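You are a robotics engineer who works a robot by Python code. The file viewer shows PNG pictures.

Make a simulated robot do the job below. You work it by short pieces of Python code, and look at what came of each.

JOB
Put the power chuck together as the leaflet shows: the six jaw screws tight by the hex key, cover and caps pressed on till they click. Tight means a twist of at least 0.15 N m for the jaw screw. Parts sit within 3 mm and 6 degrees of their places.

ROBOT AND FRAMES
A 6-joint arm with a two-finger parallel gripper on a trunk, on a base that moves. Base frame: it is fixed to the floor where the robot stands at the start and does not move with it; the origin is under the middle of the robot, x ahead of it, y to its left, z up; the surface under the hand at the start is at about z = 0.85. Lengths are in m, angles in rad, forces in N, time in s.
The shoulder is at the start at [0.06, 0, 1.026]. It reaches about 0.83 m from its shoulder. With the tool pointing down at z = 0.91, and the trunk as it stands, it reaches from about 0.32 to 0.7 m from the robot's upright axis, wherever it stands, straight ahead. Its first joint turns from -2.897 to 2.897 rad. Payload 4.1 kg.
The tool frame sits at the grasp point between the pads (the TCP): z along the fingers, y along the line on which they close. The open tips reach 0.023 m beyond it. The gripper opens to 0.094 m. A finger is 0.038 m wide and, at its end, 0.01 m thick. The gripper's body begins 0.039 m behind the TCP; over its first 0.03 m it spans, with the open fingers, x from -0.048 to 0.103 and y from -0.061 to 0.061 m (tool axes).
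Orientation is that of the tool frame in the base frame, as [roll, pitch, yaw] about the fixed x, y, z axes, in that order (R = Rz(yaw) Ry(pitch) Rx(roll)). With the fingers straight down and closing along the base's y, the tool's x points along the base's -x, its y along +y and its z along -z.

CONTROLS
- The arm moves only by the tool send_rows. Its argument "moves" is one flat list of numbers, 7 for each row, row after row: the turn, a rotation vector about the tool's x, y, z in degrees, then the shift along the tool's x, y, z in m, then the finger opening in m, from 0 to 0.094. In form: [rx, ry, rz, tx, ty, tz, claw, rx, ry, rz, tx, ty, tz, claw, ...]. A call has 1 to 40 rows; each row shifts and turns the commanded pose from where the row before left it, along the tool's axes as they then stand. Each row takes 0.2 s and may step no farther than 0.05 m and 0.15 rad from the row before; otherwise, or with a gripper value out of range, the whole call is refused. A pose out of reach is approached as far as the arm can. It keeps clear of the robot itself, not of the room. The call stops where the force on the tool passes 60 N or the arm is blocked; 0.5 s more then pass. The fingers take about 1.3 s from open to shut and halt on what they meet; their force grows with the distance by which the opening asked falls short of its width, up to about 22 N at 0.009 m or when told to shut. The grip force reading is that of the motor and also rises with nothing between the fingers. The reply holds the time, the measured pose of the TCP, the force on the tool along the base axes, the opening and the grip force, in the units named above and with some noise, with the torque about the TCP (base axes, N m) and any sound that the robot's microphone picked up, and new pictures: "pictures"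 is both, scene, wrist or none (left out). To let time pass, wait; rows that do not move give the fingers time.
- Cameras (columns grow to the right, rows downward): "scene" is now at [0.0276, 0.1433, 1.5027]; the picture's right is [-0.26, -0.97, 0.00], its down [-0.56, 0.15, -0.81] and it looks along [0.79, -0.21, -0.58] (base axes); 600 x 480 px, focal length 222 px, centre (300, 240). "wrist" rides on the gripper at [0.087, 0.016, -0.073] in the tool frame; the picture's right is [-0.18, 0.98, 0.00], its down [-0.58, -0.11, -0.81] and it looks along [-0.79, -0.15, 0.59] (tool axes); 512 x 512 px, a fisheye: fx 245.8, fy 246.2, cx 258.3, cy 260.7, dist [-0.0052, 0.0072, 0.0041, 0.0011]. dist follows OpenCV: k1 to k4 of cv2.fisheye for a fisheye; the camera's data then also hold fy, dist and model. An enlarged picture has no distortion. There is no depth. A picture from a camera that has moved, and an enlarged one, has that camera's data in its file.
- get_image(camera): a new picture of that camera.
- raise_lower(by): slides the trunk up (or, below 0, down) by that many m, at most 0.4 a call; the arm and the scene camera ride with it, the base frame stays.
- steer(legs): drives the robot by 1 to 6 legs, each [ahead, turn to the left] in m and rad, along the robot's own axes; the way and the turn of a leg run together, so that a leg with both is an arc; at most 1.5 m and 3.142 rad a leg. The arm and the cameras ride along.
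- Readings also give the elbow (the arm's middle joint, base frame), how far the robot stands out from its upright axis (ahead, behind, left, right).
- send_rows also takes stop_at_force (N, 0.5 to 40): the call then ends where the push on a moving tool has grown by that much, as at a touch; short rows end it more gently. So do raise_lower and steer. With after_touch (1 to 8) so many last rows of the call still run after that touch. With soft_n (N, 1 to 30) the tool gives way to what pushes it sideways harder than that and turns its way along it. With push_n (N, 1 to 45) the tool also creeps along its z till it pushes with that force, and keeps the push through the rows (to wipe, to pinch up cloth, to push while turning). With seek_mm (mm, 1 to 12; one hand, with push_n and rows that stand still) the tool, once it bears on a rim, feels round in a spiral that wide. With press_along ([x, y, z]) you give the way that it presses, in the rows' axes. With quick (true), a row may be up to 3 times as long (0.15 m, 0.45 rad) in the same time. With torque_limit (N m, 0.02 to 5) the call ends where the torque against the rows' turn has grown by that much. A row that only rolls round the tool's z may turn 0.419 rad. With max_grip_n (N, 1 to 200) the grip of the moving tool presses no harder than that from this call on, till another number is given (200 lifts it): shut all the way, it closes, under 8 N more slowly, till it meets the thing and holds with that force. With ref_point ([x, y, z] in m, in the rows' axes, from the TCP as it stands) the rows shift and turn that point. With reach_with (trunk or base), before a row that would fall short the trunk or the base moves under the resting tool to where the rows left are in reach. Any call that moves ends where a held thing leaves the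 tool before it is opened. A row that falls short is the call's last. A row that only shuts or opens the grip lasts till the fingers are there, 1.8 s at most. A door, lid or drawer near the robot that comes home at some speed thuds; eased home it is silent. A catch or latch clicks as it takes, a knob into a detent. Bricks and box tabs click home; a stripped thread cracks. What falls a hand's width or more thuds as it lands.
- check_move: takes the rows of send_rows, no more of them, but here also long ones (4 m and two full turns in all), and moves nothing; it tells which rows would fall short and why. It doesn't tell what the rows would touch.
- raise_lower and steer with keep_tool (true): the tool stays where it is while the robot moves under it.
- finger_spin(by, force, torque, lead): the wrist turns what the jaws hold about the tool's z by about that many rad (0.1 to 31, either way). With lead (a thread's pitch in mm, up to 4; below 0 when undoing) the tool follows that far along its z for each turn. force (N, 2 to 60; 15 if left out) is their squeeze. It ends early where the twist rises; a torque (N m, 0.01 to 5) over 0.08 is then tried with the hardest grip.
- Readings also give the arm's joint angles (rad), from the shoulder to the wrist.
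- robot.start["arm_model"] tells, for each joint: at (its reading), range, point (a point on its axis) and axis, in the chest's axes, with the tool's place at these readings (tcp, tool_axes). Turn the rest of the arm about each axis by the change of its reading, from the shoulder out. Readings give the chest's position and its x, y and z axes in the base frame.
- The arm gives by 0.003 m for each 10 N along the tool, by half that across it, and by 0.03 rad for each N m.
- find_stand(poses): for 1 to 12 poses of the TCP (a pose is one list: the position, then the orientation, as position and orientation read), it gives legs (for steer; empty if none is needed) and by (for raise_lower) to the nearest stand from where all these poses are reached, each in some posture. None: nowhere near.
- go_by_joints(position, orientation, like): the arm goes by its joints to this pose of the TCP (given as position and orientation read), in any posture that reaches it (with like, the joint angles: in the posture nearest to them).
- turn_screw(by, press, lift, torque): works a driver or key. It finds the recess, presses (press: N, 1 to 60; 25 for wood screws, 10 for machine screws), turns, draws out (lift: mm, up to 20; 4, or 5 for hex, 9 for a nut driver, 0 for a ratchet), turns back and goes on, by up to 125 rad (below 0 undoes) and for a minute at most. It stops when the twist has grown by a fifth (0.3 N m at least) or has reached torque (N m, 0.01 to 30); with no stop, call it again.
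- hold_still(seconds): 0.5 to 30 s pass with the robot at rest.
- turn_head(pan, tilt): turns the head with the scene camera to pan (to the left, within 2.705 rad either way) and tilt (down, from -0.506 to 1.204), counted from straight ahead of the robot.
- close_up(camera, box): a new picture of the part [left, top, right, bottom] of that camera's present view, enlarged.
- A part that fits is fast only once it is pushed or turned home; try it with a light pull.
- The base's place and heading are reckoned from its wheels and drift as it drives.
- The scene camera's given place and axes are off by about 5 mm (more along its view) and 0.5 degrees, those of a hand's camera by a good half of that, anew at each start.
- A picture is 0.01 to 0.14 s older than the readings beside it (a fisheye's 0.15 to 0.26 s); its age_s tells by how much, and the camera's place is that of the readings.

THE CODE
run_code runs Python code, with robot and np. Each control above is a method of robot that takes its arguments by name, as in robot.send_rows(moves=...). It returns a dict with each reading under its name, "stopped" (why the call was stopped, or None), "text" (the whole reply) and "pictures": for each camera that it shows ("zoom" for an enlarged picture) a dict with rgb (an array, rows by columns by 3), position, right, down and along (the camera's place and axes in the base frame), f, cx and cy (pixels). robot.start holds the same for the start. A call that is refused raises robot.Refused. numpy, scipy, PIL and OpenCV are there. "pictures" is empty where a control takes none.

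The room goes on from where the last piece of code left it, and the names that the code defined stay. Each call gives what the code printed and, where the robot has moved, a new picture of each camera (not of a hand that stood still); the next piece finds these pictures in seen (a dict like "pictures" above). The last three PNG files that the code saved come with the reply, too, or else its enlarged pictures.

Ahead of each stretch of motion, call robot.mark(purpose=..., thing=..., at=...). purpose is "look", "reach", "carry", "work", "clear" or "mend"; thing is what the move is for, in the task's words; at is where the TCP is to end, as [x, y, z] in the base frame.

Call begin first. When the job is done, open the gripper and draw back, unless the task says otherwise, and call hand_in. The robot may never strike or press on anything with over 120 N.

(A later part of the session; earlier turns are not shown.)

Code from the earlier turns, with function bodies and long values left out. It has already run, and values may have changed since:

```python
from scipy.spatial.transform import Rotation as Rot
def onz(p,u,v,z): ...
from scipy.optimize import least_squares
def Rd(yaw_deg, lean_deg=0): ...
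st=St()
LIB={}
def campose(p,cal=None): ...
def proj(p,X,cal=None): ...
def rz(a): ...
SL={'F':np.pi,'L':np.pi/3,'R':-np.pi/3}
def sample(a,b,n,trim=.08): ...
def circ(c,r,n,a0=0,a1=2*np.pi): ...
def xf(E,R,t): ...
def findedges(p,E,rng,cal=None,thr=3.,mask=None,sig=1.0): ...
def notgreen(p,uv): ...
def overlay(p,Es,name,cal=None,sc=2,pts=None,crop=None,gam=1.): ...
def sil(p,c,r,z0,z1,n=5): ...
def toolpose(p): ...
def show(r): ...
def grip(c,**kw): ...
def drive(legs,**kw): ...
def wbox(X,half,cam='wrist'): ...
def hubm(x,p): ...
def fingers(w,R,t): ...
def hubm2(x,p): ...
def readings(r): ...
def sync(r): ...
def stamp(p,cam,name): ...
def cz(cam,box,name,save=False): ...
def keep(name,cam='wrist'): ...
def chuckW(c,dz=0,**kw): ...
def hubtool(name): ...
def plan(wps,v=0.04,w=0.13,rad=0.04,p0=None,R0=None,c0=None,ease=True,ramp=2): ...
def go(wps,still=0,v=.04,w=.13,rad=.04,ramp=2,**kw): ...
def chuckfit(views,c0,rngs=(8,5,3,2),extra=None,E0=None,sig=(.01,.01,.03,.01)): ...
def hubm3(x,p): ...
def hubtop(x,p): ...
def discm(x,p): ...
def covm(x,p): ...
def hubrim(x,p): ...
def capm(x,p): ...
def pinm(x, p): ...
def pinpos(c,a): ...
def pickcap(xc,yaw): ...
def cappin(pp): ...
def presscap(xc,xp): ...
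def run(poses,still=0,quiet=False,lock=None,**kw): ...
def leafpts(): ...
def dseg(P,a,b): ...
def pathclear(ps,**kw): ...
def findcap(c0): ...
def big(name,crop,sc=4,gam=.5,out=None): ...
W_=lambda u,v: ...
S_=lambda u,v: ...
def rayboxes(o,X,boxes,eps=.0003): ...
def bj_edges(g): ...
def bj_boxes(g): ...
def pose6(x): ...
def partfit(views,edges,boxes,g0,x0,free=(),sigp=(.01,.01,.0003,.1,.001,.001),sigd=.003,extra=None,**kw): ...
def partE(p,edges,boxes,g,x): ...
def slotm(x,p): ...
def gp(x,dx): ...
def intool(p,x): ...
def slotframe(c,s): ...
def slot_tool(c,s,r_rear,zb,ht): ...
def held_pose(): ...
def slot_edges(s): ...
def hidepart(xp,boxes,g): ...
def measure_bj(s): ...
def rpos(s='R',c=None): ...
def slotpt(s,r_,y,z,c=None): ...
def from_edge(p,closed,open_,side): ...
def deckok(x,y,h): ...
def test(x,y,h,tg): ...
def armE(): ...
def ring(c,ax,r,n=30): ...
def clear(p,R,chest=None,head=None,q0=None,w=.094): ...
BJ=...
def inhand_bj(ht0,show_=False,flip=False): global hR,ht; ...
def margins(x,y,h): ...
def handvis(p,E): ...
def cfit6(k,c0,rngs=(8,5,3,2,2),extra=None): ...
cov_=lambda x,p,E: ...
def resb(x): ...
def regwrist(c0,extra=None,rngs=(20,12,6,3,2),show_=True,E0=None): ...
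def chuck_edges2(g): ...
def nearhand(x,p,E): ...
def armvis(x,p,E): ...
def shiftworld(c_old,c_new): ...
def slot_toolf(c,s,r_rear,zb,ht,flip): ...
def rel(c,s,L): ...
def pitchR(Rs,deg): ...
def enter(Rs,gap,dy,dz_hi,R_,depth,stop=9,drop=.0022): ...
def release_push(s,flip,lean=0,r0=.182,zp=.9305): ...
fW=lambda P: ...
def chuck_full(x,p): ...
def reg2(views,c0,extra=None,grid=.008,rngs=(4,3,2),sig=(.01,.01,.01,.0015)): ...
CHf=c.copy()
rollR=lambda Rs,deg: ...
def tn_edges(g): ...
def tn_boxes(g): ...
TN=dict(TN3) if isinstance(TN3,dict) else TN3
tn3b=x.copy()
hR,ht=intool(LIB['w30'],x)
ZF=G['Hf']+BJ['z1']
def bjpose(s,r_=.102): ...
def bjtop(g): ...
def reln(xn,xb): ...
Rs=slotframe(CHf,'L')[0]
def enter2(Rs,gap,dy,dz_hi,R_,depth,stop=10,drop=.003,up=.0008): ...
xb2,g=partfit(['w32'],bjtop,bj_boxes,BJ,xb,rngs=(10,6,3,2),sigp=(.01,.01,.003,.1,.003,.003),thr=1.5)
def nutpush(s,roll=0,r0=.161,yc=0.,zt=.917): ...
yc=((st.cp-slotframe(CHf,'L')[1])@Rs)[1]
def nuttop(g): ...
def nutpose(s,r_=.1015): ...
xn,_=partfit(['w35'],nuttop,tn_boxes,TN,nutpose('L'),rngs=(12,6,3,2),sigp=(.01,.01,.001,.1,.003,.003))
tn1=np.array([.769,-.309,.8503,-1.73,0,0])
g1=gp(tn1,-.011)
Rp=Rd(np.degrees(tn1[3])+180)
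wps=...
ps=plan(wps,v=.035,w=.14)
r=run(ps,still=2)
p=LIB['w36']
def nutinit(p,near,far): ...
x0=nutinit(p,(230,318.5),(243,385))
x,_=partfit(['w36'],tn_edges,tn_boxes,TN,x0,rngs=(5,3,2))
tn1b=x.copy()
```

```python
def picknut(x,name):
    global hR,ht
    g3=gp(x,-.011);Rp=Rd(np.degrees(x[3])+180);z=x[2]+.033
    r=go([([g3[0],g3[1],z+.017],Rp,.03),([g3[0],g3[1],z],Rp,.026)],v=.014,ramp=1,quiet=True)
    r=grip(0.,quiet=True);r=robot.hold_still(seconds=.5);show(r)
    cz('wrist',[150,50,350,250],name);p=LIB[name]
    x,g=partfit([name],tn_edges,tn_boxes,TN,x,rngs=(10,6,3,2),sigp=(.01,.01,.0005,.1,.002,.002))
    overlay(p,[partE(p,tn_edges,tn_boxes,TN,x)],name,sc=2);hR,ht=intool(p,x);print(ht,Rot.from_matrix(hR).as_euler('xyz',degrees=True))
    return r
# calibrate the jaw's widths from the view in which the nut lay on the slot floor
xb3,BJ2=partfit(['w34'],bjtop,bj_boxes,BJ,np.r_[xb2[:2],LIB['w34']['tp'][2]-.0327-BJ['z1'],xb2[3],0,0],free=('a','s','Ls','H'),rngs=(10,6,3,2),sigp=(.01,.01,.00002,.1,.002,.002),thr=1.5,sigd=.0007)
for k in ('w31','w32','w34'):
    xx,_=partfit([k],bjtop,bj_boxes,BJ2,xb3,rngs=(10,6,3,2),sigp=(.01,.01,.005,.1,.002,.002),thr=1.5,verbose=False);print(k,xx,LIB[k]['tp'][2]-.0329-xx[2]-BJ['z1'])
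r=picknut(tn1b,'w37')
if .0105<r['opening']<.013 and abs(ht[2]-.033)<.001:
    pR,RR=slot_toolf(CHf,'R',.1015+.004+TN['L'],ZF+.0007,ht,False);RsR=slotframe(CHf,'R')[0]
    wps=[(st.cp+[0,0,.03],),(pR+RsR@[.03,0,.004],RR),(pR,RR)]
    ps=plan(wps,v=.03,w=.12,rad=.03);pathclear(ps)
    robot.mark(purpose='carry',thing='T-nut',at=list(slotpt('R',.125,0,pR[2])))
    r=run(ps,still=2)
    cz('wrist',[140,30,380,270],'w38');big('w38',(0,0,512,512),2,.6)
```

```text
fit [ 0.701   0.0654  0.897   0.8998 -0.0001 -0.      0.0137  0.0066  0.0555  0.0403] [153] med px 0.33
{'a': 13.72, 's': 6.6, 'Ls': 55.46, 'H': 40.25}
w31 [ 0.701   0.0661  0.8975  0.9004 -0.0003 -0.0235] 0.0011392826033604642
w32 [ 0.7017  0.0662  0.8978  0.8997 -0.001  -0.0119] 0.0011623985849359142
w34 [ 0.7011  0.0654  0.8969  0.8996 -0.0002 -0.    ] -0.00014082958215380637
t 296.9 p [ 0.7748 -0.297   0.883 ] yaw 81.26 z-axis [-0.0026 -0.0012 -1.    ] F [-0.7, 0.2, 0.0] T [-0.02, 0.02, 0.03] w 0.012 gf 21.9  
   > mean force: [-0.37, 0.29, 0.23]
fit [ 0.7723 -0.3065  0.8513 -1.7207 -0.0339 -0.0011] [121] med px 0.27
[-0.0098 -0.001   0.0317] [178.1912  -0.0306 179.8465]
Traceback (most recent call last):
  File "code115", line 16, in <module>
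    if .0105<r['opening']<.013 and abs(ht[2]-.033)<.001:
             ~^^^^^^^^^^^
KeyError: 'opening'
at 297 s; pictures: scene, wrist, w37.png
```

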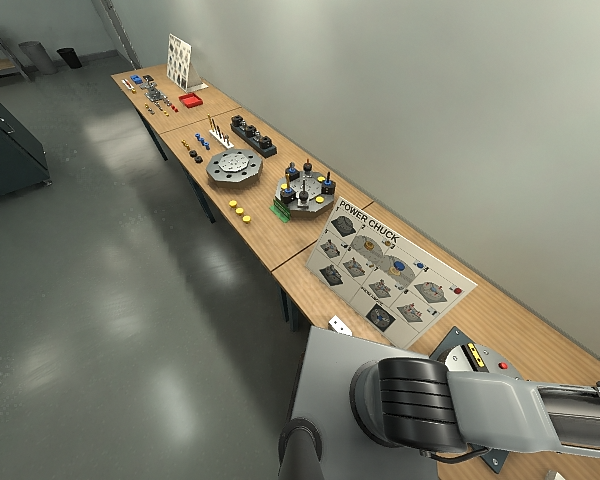

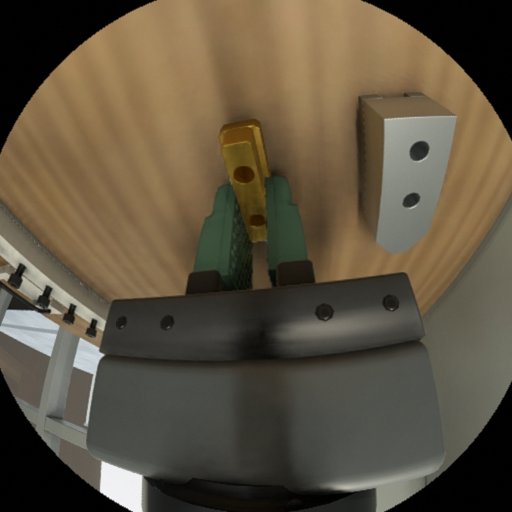

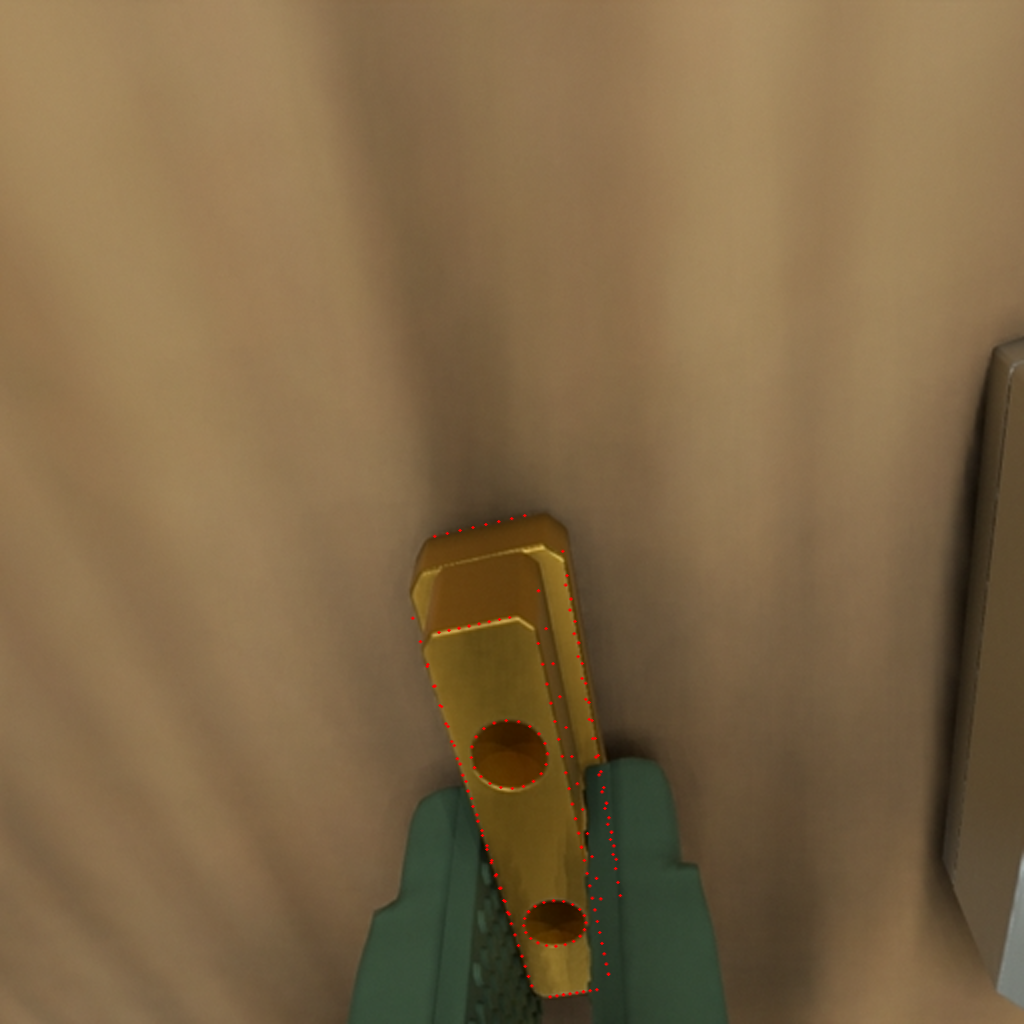

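```python
print([k for k in r.keys()])
def fitgen(views,model,x0,sig=None,rngs=(6,4,3,2),thr=3.,vis=None,verbose=True,green=True,spx=1.):
    x=np.array(x0,float);x0=x.copy();sig=np.full(len(x),.02) if sig is None else np.array(sig,float)
    for rng in rngs:
        M=[]
        for k in views:
            p=LIB[k];E=model(x,p);m=notgreen(p,proj(p,E[:,:3])) if (green and p['cam']=='wrist') else np.ones(len(E),bool)
            if vis is not None: m&=vis(x,p,E)
            M.append((p,)+findedges(p,E,rng,mask=m,thr=thr))
        def res(x): return np.concatenate([(((proj(p,model(x,p)[:,:3])-uv)*n).sum(1))[ok] for p,ok,uv,n in M])
        def f(x):
            e=res(x);c=.7;return np.r_[np.sign(e)*c*np.sqrt(np.log1p((e/c)**2))/spx,(x-x0)/sig]
        s_=least_squares(f,x,x_scale=.001);x=s_.x
    if verbose: print('fit',x,[int(m[1].sum()) for m in M],'med px',round(float(np.median(np.abs(res(x)))),2))
    return x
for k,x0 in (('w30',tn3b),('w37',tn1b)):
    for ed in (nuttop,tn_edges):
        x,g=partfit([k],ed,tn_boxes,TN,x0,rngs=(10,6,3,2),sigp=(.01,.01,.003,.1,.001,.001),verbose=False)
        a,b=intool(LIB[k],x);print(k,b,Rot.from_matrix(a).as_euler('xyz',degrees=True))
for k in ('w31','w32','w34'):
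    xx,_=partfit([k],bjtop,bj_boxes,BJ2,xb3,rngs=(10,6,3,2),sigp=(.01,.01,.005,.1,.0005,.0005),thr=1.5,verbose=False);print(k,xx,LIB[k]['tp'][2]-.0329-xx[2]-BJ['z1'])
```

```text
['stopped', 'text', 't', 'position', 'orientation', 'contact_force', 'mean force', 'torque', 'gripper_width', 'gripper_force', 'joint angles', 'elbow', 'trunk travel left (down, up)', 'robot x, y, heading', 'stands out', 'chest position', 'chest axes', 'head pan, tilt', 'pictures']
w30 [-0.0119 -0.0005  0.0329] [ 179.5693   -0.1079 -179.9277]
w30 [-0.0119 -0.0005  0.0329] [ 179.5714   -0.1006 -179.8541]
w37 [-0.0097 -0.0001  0.0317] [-179.8717   -0.0807  179.7433]
w37 [-0.0098 -0.0002  0.0318] [-179.8759   -0.0673  179.7194]
w31 [ 0.7006  0.0655  0.8971  0.8956 -0.0001 -0.0001] 0.001579650414168604
w32 [ 0.7015  0.066   0.8975  0.8971 -0.0002 -0.0001] 0.001483305665078677
w34 [ 0.7011  0.0654  0.8969  0.8995 -0.0001 -0.    ] -0.00017596425718194308
at 297 s; pictures: none, as the robot has not moved
```

```python
hR,ht=intool(LIB['w37'],x)
def nutto(s,via,v=.03):
    pR,RR=slot_toolf(CHf,s,.1015+.004+TN['L'],ZF+.0007,ht,False);Rs=slotframe(CHf,s)[0]
    wps=[(st.cp+[0,0,.03],)]+via+[(pR+Rs@[.03,0,.004],RR),(pR,RR)]
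    ps=plan(wps,v=v,w=.12,rad=.03);pathclear(ps)
    robot.mark(purpose='carry',thing='T-nut',at=list(slotpt(s,.125,0,pR[2])))
    return run(ps,still=2)
def nutmeas(s,name):
    global hR,ht
    cz('wrist',[140,30,380,270],name);p=LIB[name]
    xn,_=partfit([name],tn_edges,tn_boxes,TN,held_pose(),rngs=(4,3,2),sigp=(.001,.001,.0002,.01,.001,.003));print('in tool',intool(p,xn)[1],ht)
    xb,g=partfit([name],bjtop,bj_boxes,BJ2,bjpose(s,.1015),rngs=(14,10,6,3,2),sigp=(.01,.01,.003,.1,.001,.001),thr=1.5)
    overlay(p,[partE(p,tn_edges,tn_boxes,TN,xn),partE(p,bjtop,bj_boxes,BJ2,xb)],name,sc=2,gam=.6)
    reln(xn,xb);a,b=reln(held_pose(),xb);return xb,a
r=nutto('R',[]);xbR,a=nutmeas('R','w38')
```

```text
min clearance (0.193, 'upper') ik err 0.0 end q [1.39 0.63 0.   1.91 0.   0.6  0.3 ]
t 299.2 p [ 0.6926 -0.1553  0.9507] yaw 111.24 z-axis [-0.0021 -0.0029 -1.    ] F [0.1, 0.7, -0.8] T [0.01, -0.02, 0.04] w 0.012 gf 22.6  
   > mean force: [-0.52, 0.29, -1.16]
   cam-cmd [-0.7 -1.2  1.7] tcp-cmd [-0.3  0.4 -0.3] deg [-0.17  0.12 -0.01] q [1.391, 0.628, 0.0, 1.909, -0.003, 0.604, 0.3] chest z 1.1538
fit [ 0.6961 -0.1646  0.9189 -1.1912 -0.0009 -0.0018] [92] med px 0.25
in tool [-0.0099  0.      0.0319] [-0.0098 -0.0002  0.0318]
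fit [ 0.6758 -0.1072  0.8993 -1.1853 -0.0003 -0.0002] [103] med px 0.29
nut lead [ 5.66 -2.48 -2.17] rear [60.83 -2.81 -2.09]
nut lead [ 5.56 -2.46 -2.07] rear [60.73 -3.01 -2.04]
at 299 s; pictures: scene, wrist, w38.png
```

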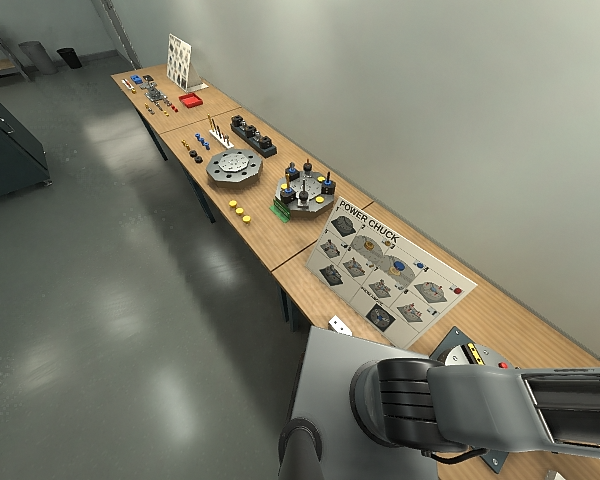

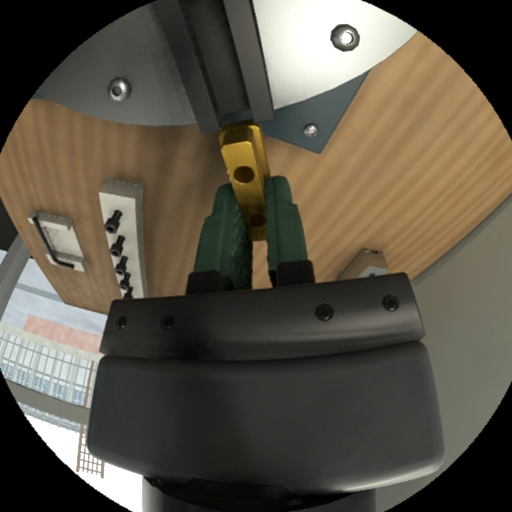

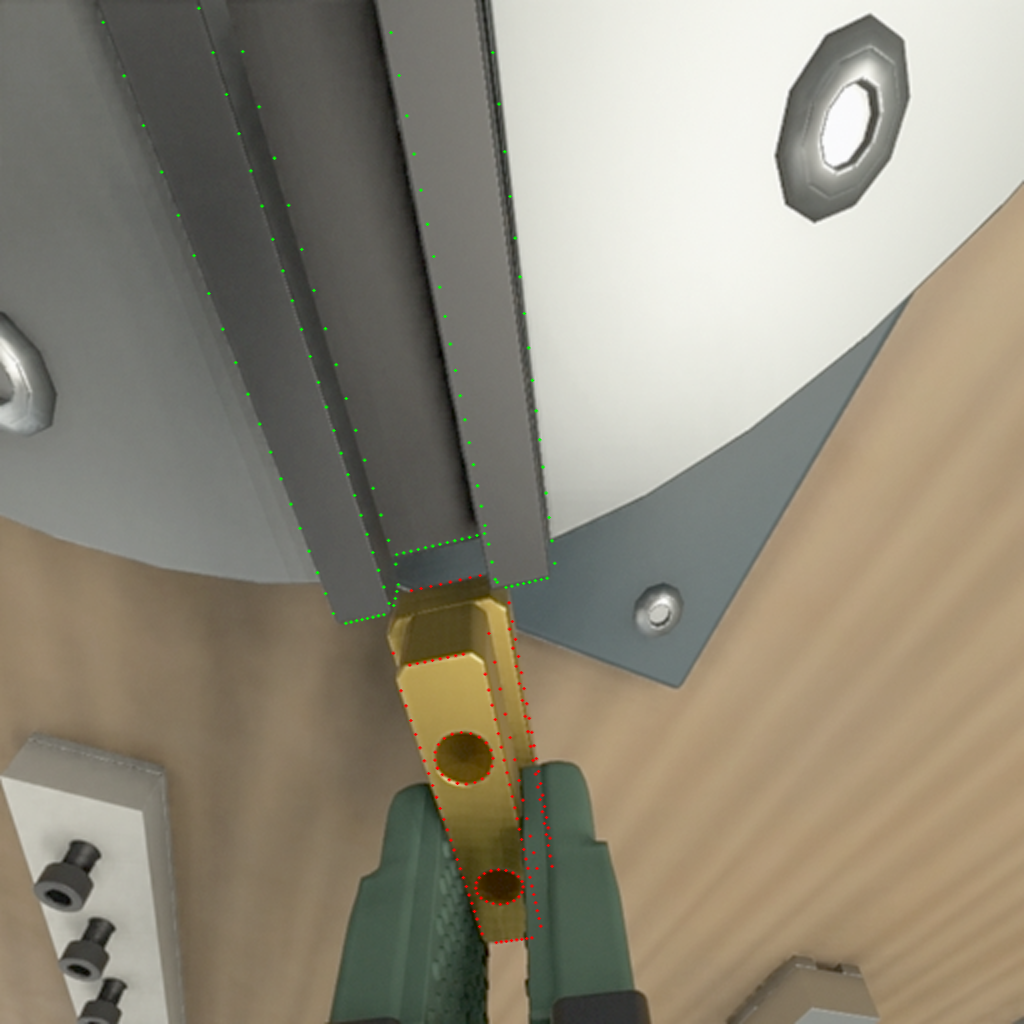

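```python
p=cz('wrist',[90,0,390,300],'w38b');big('w38b',(0,0,512,512),2,.7)
def spacing(name,a,b,z=.9197):
    p=LIB[name];A=onz(p,a[0]/2,a[1]/2,z);B=onz(p,b[0]/2,b[1]/2,z);return np.linalg.norm(A-B),campose(p)[0][2]-z
big('w34',(30,190,450,340),3,.7,'a');big('w32',(0,60,450,260),3,.7,'b')
```

```text
at 299 s; pictures: w38b.png, a.png, b.png
```

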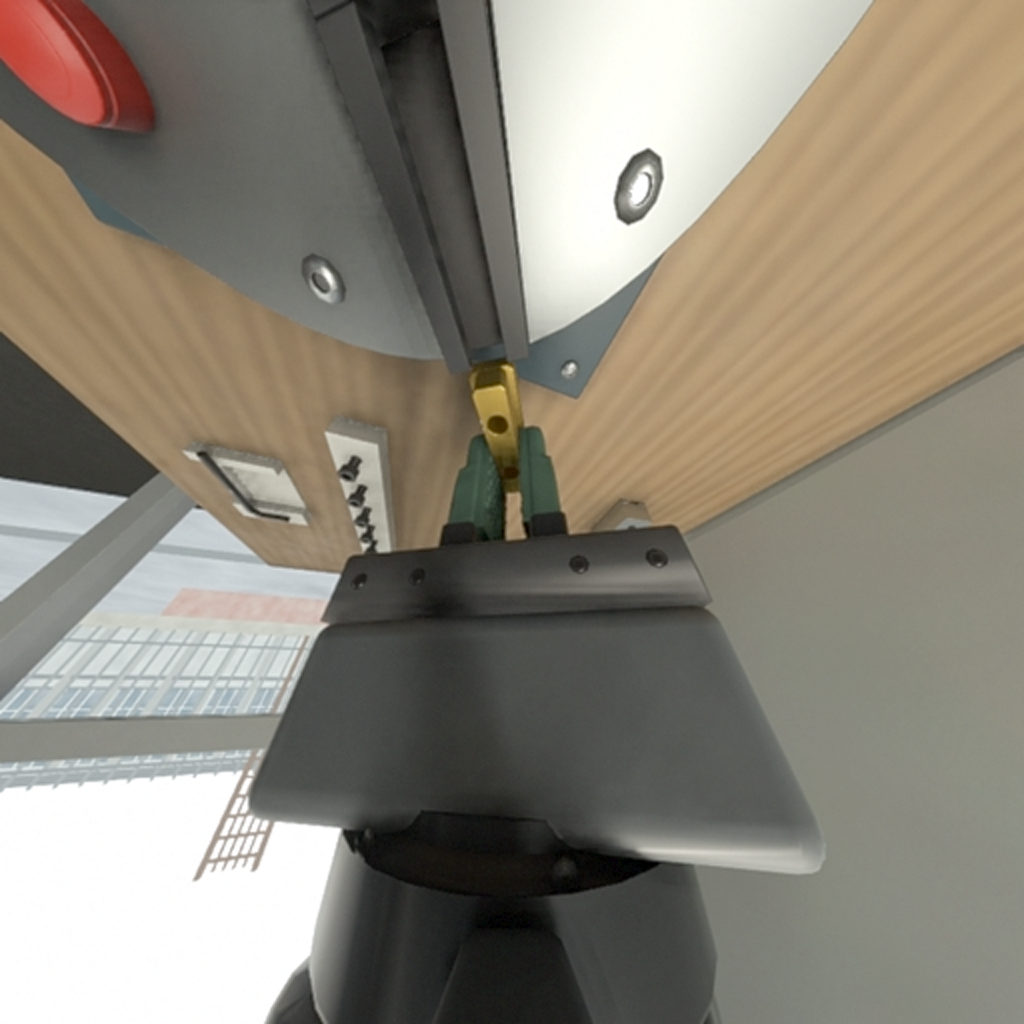

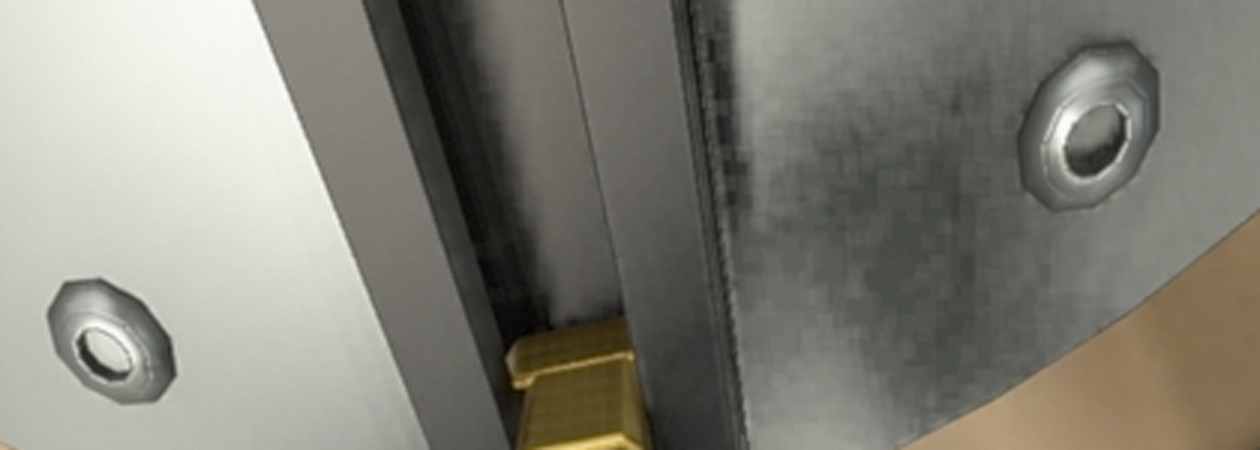

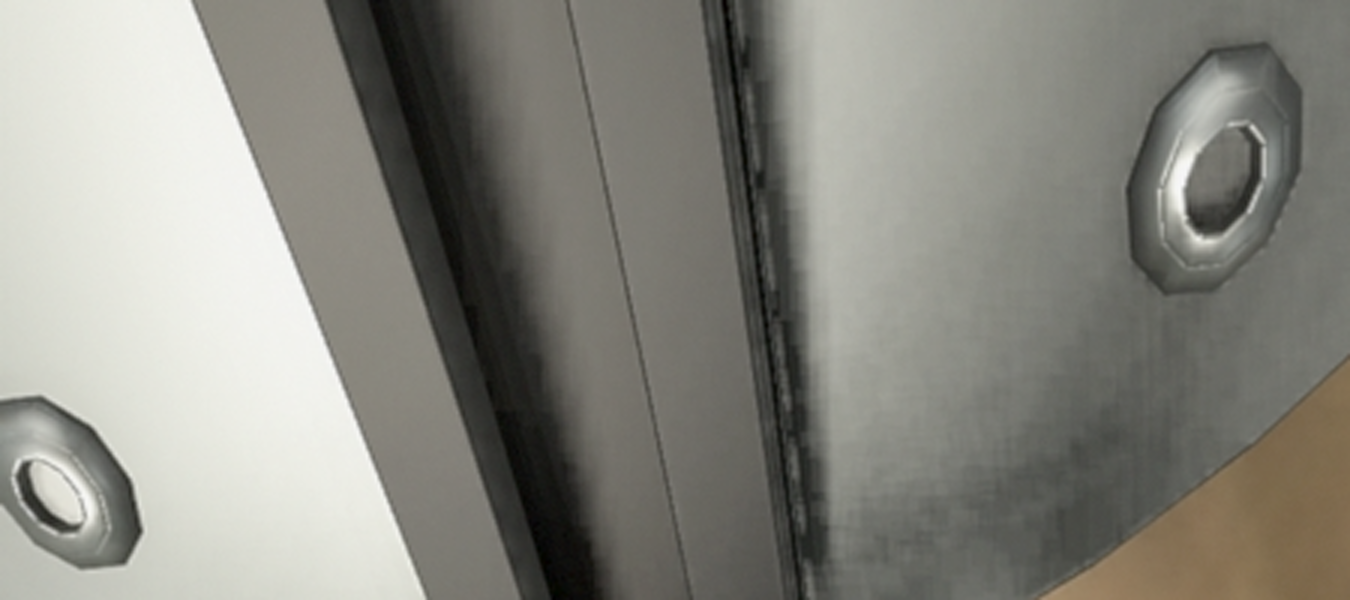

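```python
def bolts(x,p):
    E=np.vstack([circ([0,k*x[4],0],x[5],40) for k in (1,-1)]);return xf(E,rz(x[3]),x[:3])
def boltfit(name,a,b,yaw,cal=None,z=.9197):
    p=LIB[name];A=onz(p,a[0]/2,a[1]/2,z);B=onz(p,b[0]/2,b[1]/2,z);c=(A+B)/2
    if cal is None: return fitgen([name],bolts,np.r_[c,yaw,np.linalg.norm(A-B)/2,.0048],sig=(.01,.01,1e-6,.1,.01,.003),rngs=(8,5,3,2),thr=2,green=False)
    x=fitgen([name],bolts,np.r_[c,yaw,np.linalg.norm(A-B)/2,cal[5]],sig=(.01,.01,1e-6,.1,.01,.0002),rngs=(5,3,2),thr=2,green=False)
    o=campose(p)[0];k=cal[4]/x[4];return np.r_[o+(x[:3]-o)*k,x[3]]
yL=CHf[2]+SL['L'];yR=CHf[2]+SL['R']
BC=boltfit('w34',(134,607),(786,464),yL)
b32=boltfit('w32',(38,441),(810,232),yL,BC);print(b32, LIB['w32']['tp'][2]-b32[2], LIB['w34']['tp'][2]-BC[2])
b38=boltfit('w38b',(324,279),(639,186),yR,BC);print(b38,LIB['w38b']['tp'][2]-b38[2])
overlay(LIB['w38b'],[bolts(np.r_[b38,BC[4:]],0)],'a',sc=3,crop=(120,40,380,200));overlay(LIB['w34'],[bolts(BC,0)],'b',sc=3,crop=(30,190,450,340))
```

```text
fit [0.6832 0.0446 0.9197 0.8894 0.0473 0.0043] [74] med px 0.4
fit [0.6844 0.0449 0.9197 0.8904 0.0475 0.0042] [64] med px 0.39
[0.6843 0.0449 0.9201 0.8904] 0.03341567104753418 0.03162161820882137
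fit [ 0.6642 -0.0829  0.9197 -1.1919  0.0477  0.0048] [73] med px 0.33
[ 0.6643 -0.0828  0.9206 -1.1919] 0.030131476463724938
at 299 s; pictures: a.png, b.png
```

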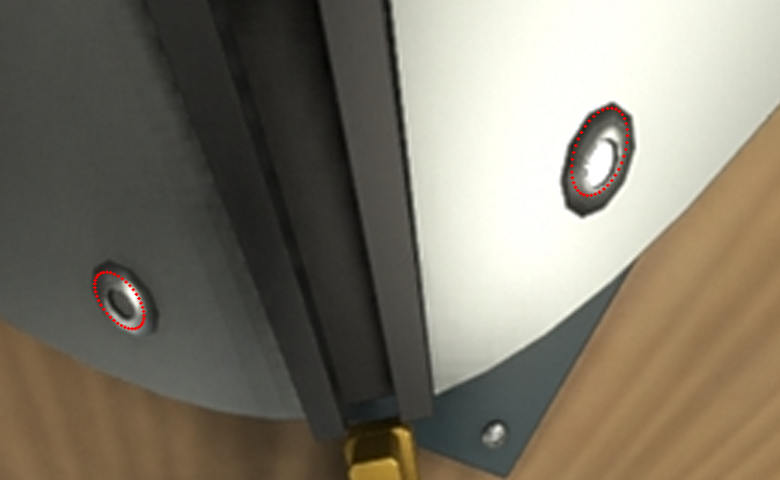

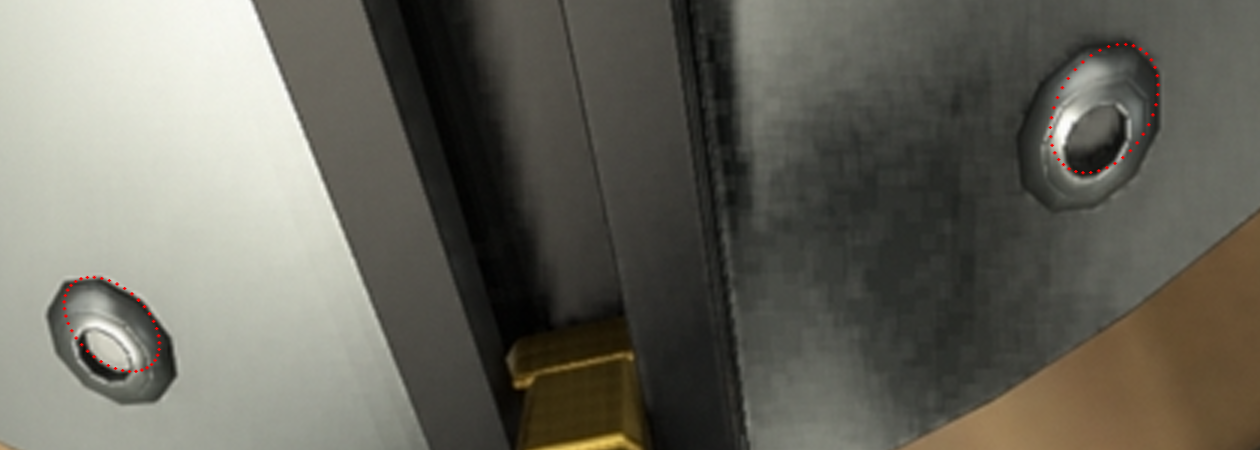

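```python
def boltfit(name,a,b,yaw,cal=None,z=.9197):
    p=LIB[name];A=onz(p,a[0]/2,a[1]/2,z);B=onz(p,b[0]/2,b[1]/2,z);c=(A+B)/2;d=A-B;yw=np.arctan2(d[1],d[0])+np.pi/2;yaw=yaw+((yw-yaw+np.pi/2)%np.pi-np.pi/2)
    x=fitgen([name],bolts,np.r_[c,yaw,np.linalg.norm(A-B)/2,.0058],sig=(.01,.01,1e-6,.1,.01,.001),rngs=(3,2,2),thr=2,green=False)
    if cal is None: return x
    o=campose(p)[0];k=cal[4]/x[4];return np.r_[o+(x[:3]-o)*k,x[3]]
BC=boltfit('w34',(134,607),(786,464),yL)
b32=boltfit('w32',(38,441),(810,232),yL,BC);print(b32, LIB['w32']['tp'][2]-b32[2], LIB['w34']['tp'][2]-BC[2])
b38=boltfit('w38b',(324,279),(639,186),yR,BC);print(b38,LIB['w38b']['tp'][2]-b38[2])
overlay(LIB['w38b'],[bolts(np.r_[b38,BC[4:]],0)],'a',sc=3,crop=(120,40,380,200));overlay(LIB['w34'],[bolts(BC,0)],'b',sc=3,crop=(30,190,450,340))
zb=b38[2]-.9197+xb3[2]
xb,g=partfit(['w38'],bjtop,bj_boxes,BJ2,np.r_[xbR[0]-.0007,xbR[1]-.0003,zb,xbR[3]-.005,0,0],rngs=(6,3,2),sigp=(.01,.01,.00003,.1,.001,.001),thr=1.5)
reln(held_pose(),xb);p=LIB['w38']
overlay(p,[partE(p,tn_edges,tn_boxes,TN,held_pose()),partE(p,bjtop,bj_boxes,BJ2,xb)],'c',sc=3,gam=.6,crop=(30,0,330,400))
```

```text
fit [0.6849 0.045  0.9197 0.8937 0.0473 0.006 ] [78] med px 0.26
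fit [0.685  0.0453 0.9197 0.8929 0.0474 0.0059] [69] med px 0.3
[0.6849 0.0453 0.9199 0.8929] 0.03363047725628787 0.03162161819122322
fit [ 0.665  -0.0832  0.9197 -1.2016  0.047   0.0057] [67] med px 0.23
[ 0.6649 -0.0832  0.9191 -1.2016] 0.031691791148003245
fit [ 0.6754 -0.1085  0.8963 -1.185  -0.0001 -0.0002] [129] med px 0.3
nut lead [ 4.48 -1.59  0.93] rear [59.65 -2.15  0.96]
at 299 s; pictures: a.png, b.png, c.png
```

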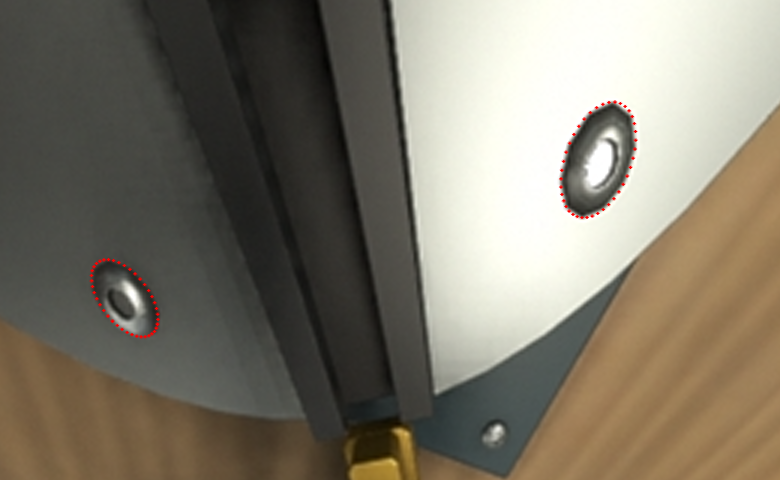

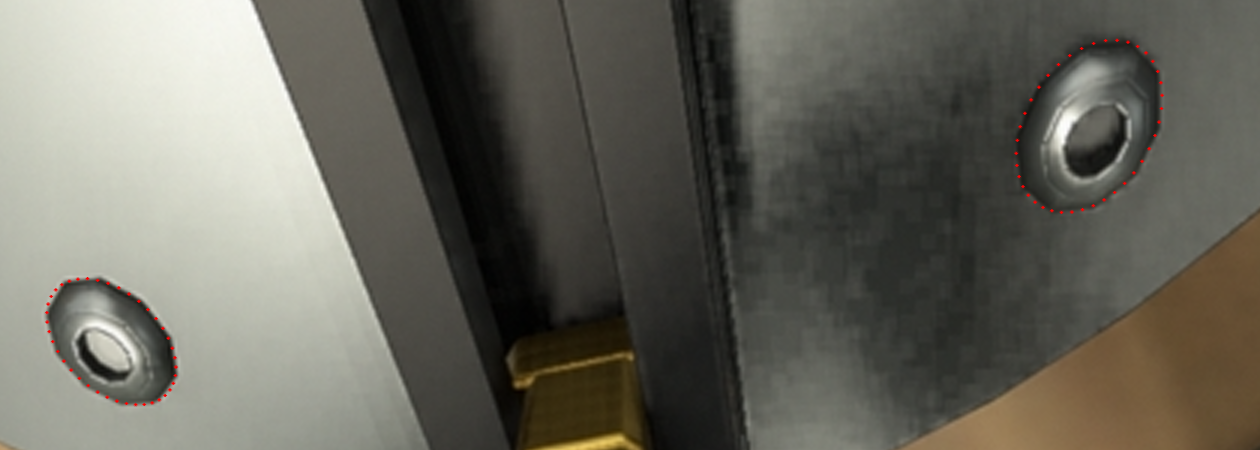

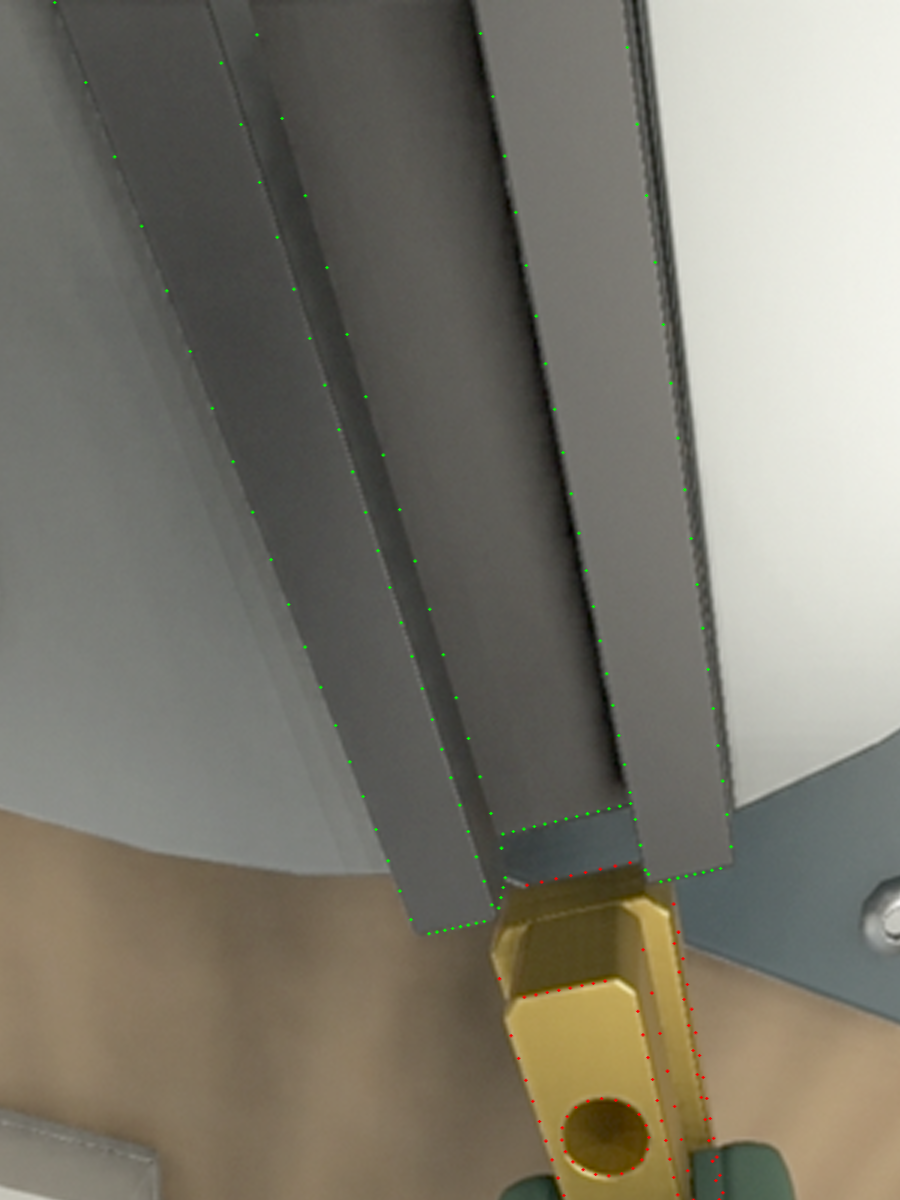

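```python
def nutin(s,a_,dyaw=0.,depth=.023,zt=.0002):
    Rs=slotframe(CHf,s)[0]@rz(dyaw);R_=rz(dyaw)@st.cR;c0p=st.cp.copy()
    a=st.cp+Rs@[-a_[0]+.002,-a_[1]+.045*dyaw,zt-a_[2]];d=a+Rs@[-.006,0,0];e=d+Rs@[-(depth-.004),0,0]
    ps=[(a,R_,0.),(a,R_,0.)]+plan([(d,)],p0=a,R0=R_,v=.001,ramp=0)+plan([(e,)],p0=d,R0=R_,v=.002,ramp=0)
    robot.mark(purpose='work',thing='T-nut',at=list(e))
    r=run(ps,stop_at_force=9,still=2);print((st.cp-c0p)@Rs,(st.m-c0p)@Rs);return r
a,b=reln(held_pose(),xb);r=nutin('R',a,dyaw=.009)
cz('wrist',[140,30,380,270],'w39');big('w39',(0,0,512,512),2,.6)
```

```text
nut lead [ 4.48 -1.59  0.93] rear [59.65 -2.15  0.96]
t 301.9 p [ 0.6923 -0.1493  0.95  ] yaw 111.79 z-axis [ 0.0052 -0.0133 -0.9999] F [1.0, -2.7, -0.6] T [-0.17, -0.03, 0.06] w 0.012 gf 21.8 STOP: stopped in row 11: the force on the tool changed by as much as was asked; the commanded pose now lies on the row's line, as far along as the tool got
   cam-cmd [  7.9 -20.7   0.4] tcp-cmd [  7.1 -20.4  -0.1] deg [-0.71 -0.34  0.03] q [1.382, 0.614, 0.0, 1.937, -0.005, 0.576, 0.3] chest z 1.1538
[-0.0056  0.002  -0.0007] [-0.0056  0.0013 -0.0006]
at 302 s; pictures: scene, wrist, w39.png
```

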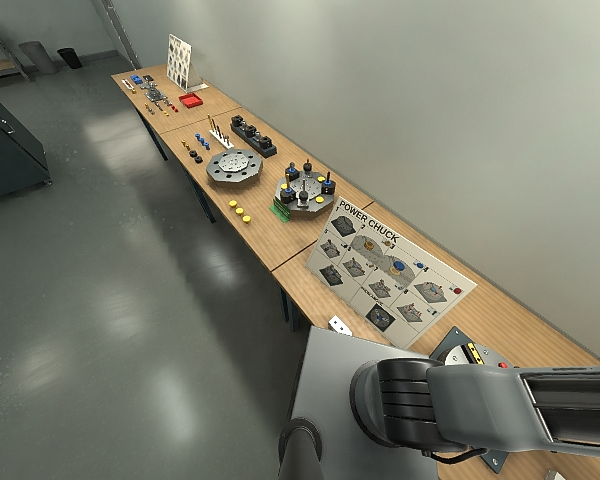

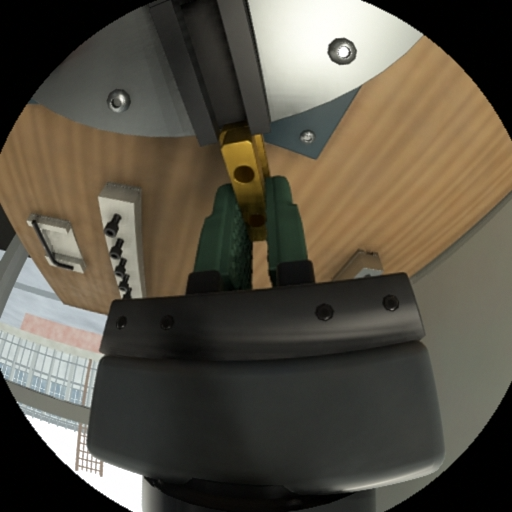

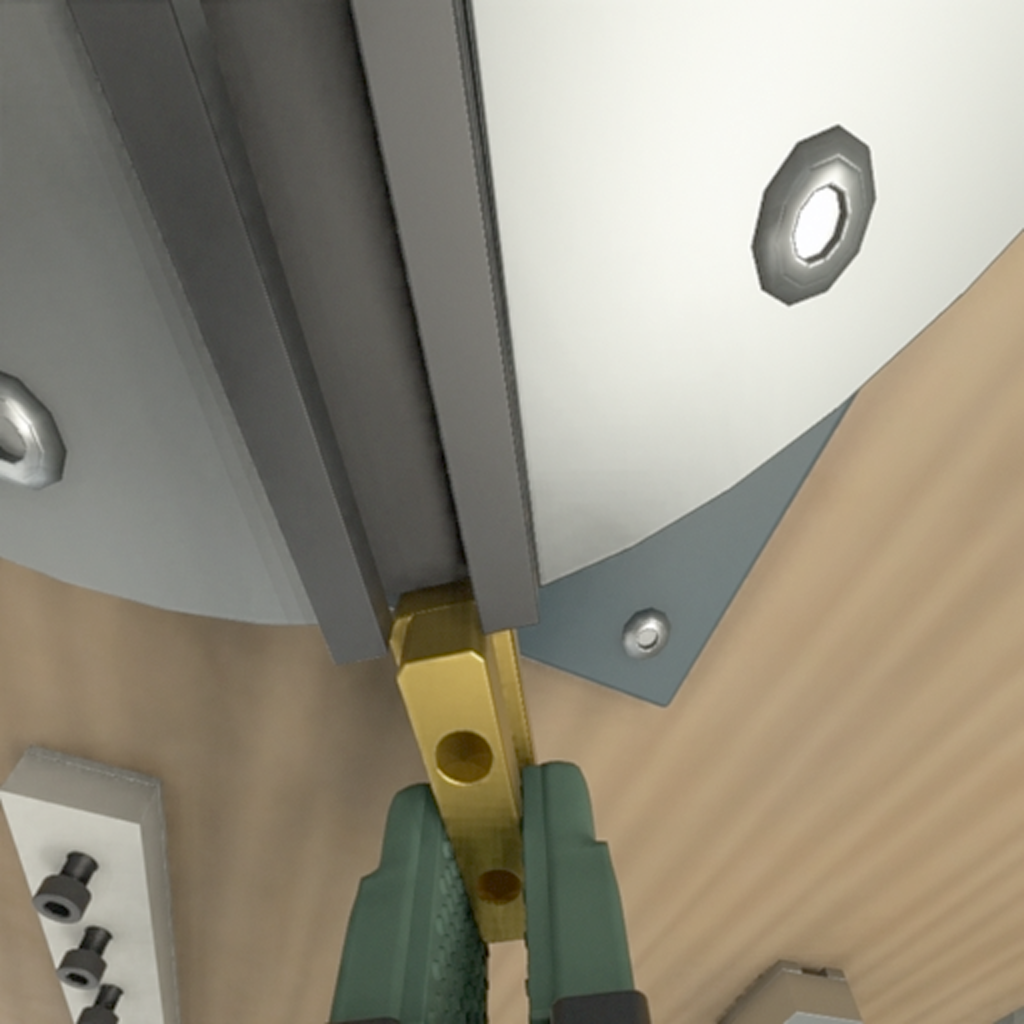

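```python
r=robot.hold_still(seconds=.5);show(r)
p=cz('wrist',[205,95,290,180],'w39z');big('w39z',(0,0,512,512),2,.6)
p=cz('wrist',[90,20,390,320],'w39b')
A=proj(p,bolts(np.r_[b38,BC[4:]],0)[:,:3]);b39=boltfit('w39b',A[:40].mean(0)*2,A[40:].mean(0)*2,yR,BC);print(b39,p['tp'][2]-b39[2])
overlay(p,[bolts(np.r_[b39,BC[4:]],0)],'a',sc=3,crop=(120,40,380,200))
xb,g=partfit(['w39'],bjtop,bj_boxes,BJ2,np.r_[xb[:2],b39[2]-.9197+xb3[2],xb[3],0,0],rngs=(10,6,3,2),sigp=(.01,.01,.00003,.1,.001,.001),thr=1.5)
reln(held_pose(),xb)
overlay(LIB['w39z'],[partE(p,tn_edges,tn_boxes,TN,held_pose()),partE(p,bjtop,bj_boxes,BJ2,xb)],'c',sc=2,gam=.6)
```

```text
t 302.4 p [ 0.6923 -0.1493  0.95  ] yaw 111.79 z-axis [ 0.0052 -0.0133 -0.9999] F [2.0, -1.8, -2.3] T [-0.06, -0.09, -0.04] w 0.012 gf 22.0  
   > mean force: [1.02, -3.09, -1.17]
fit [ 0.6648 -0.083   0.9197 -1.203   0.0471  0.0058] [78] med px 0.23
[ 0.6647 -0.0831  0.9191 -1.203 ] 0.03092074317796134
fit [ 0.6748 -0.1078  0.8964 -1.1849 -0.0001 -0.0003] [139] med px 0.27
nut lead [ 0.14  0.46 -0.39] rear [55.31  0.42  0.32]
at 302 s; pictures: scene, wrist, w39z.png, a.png, c.png
```

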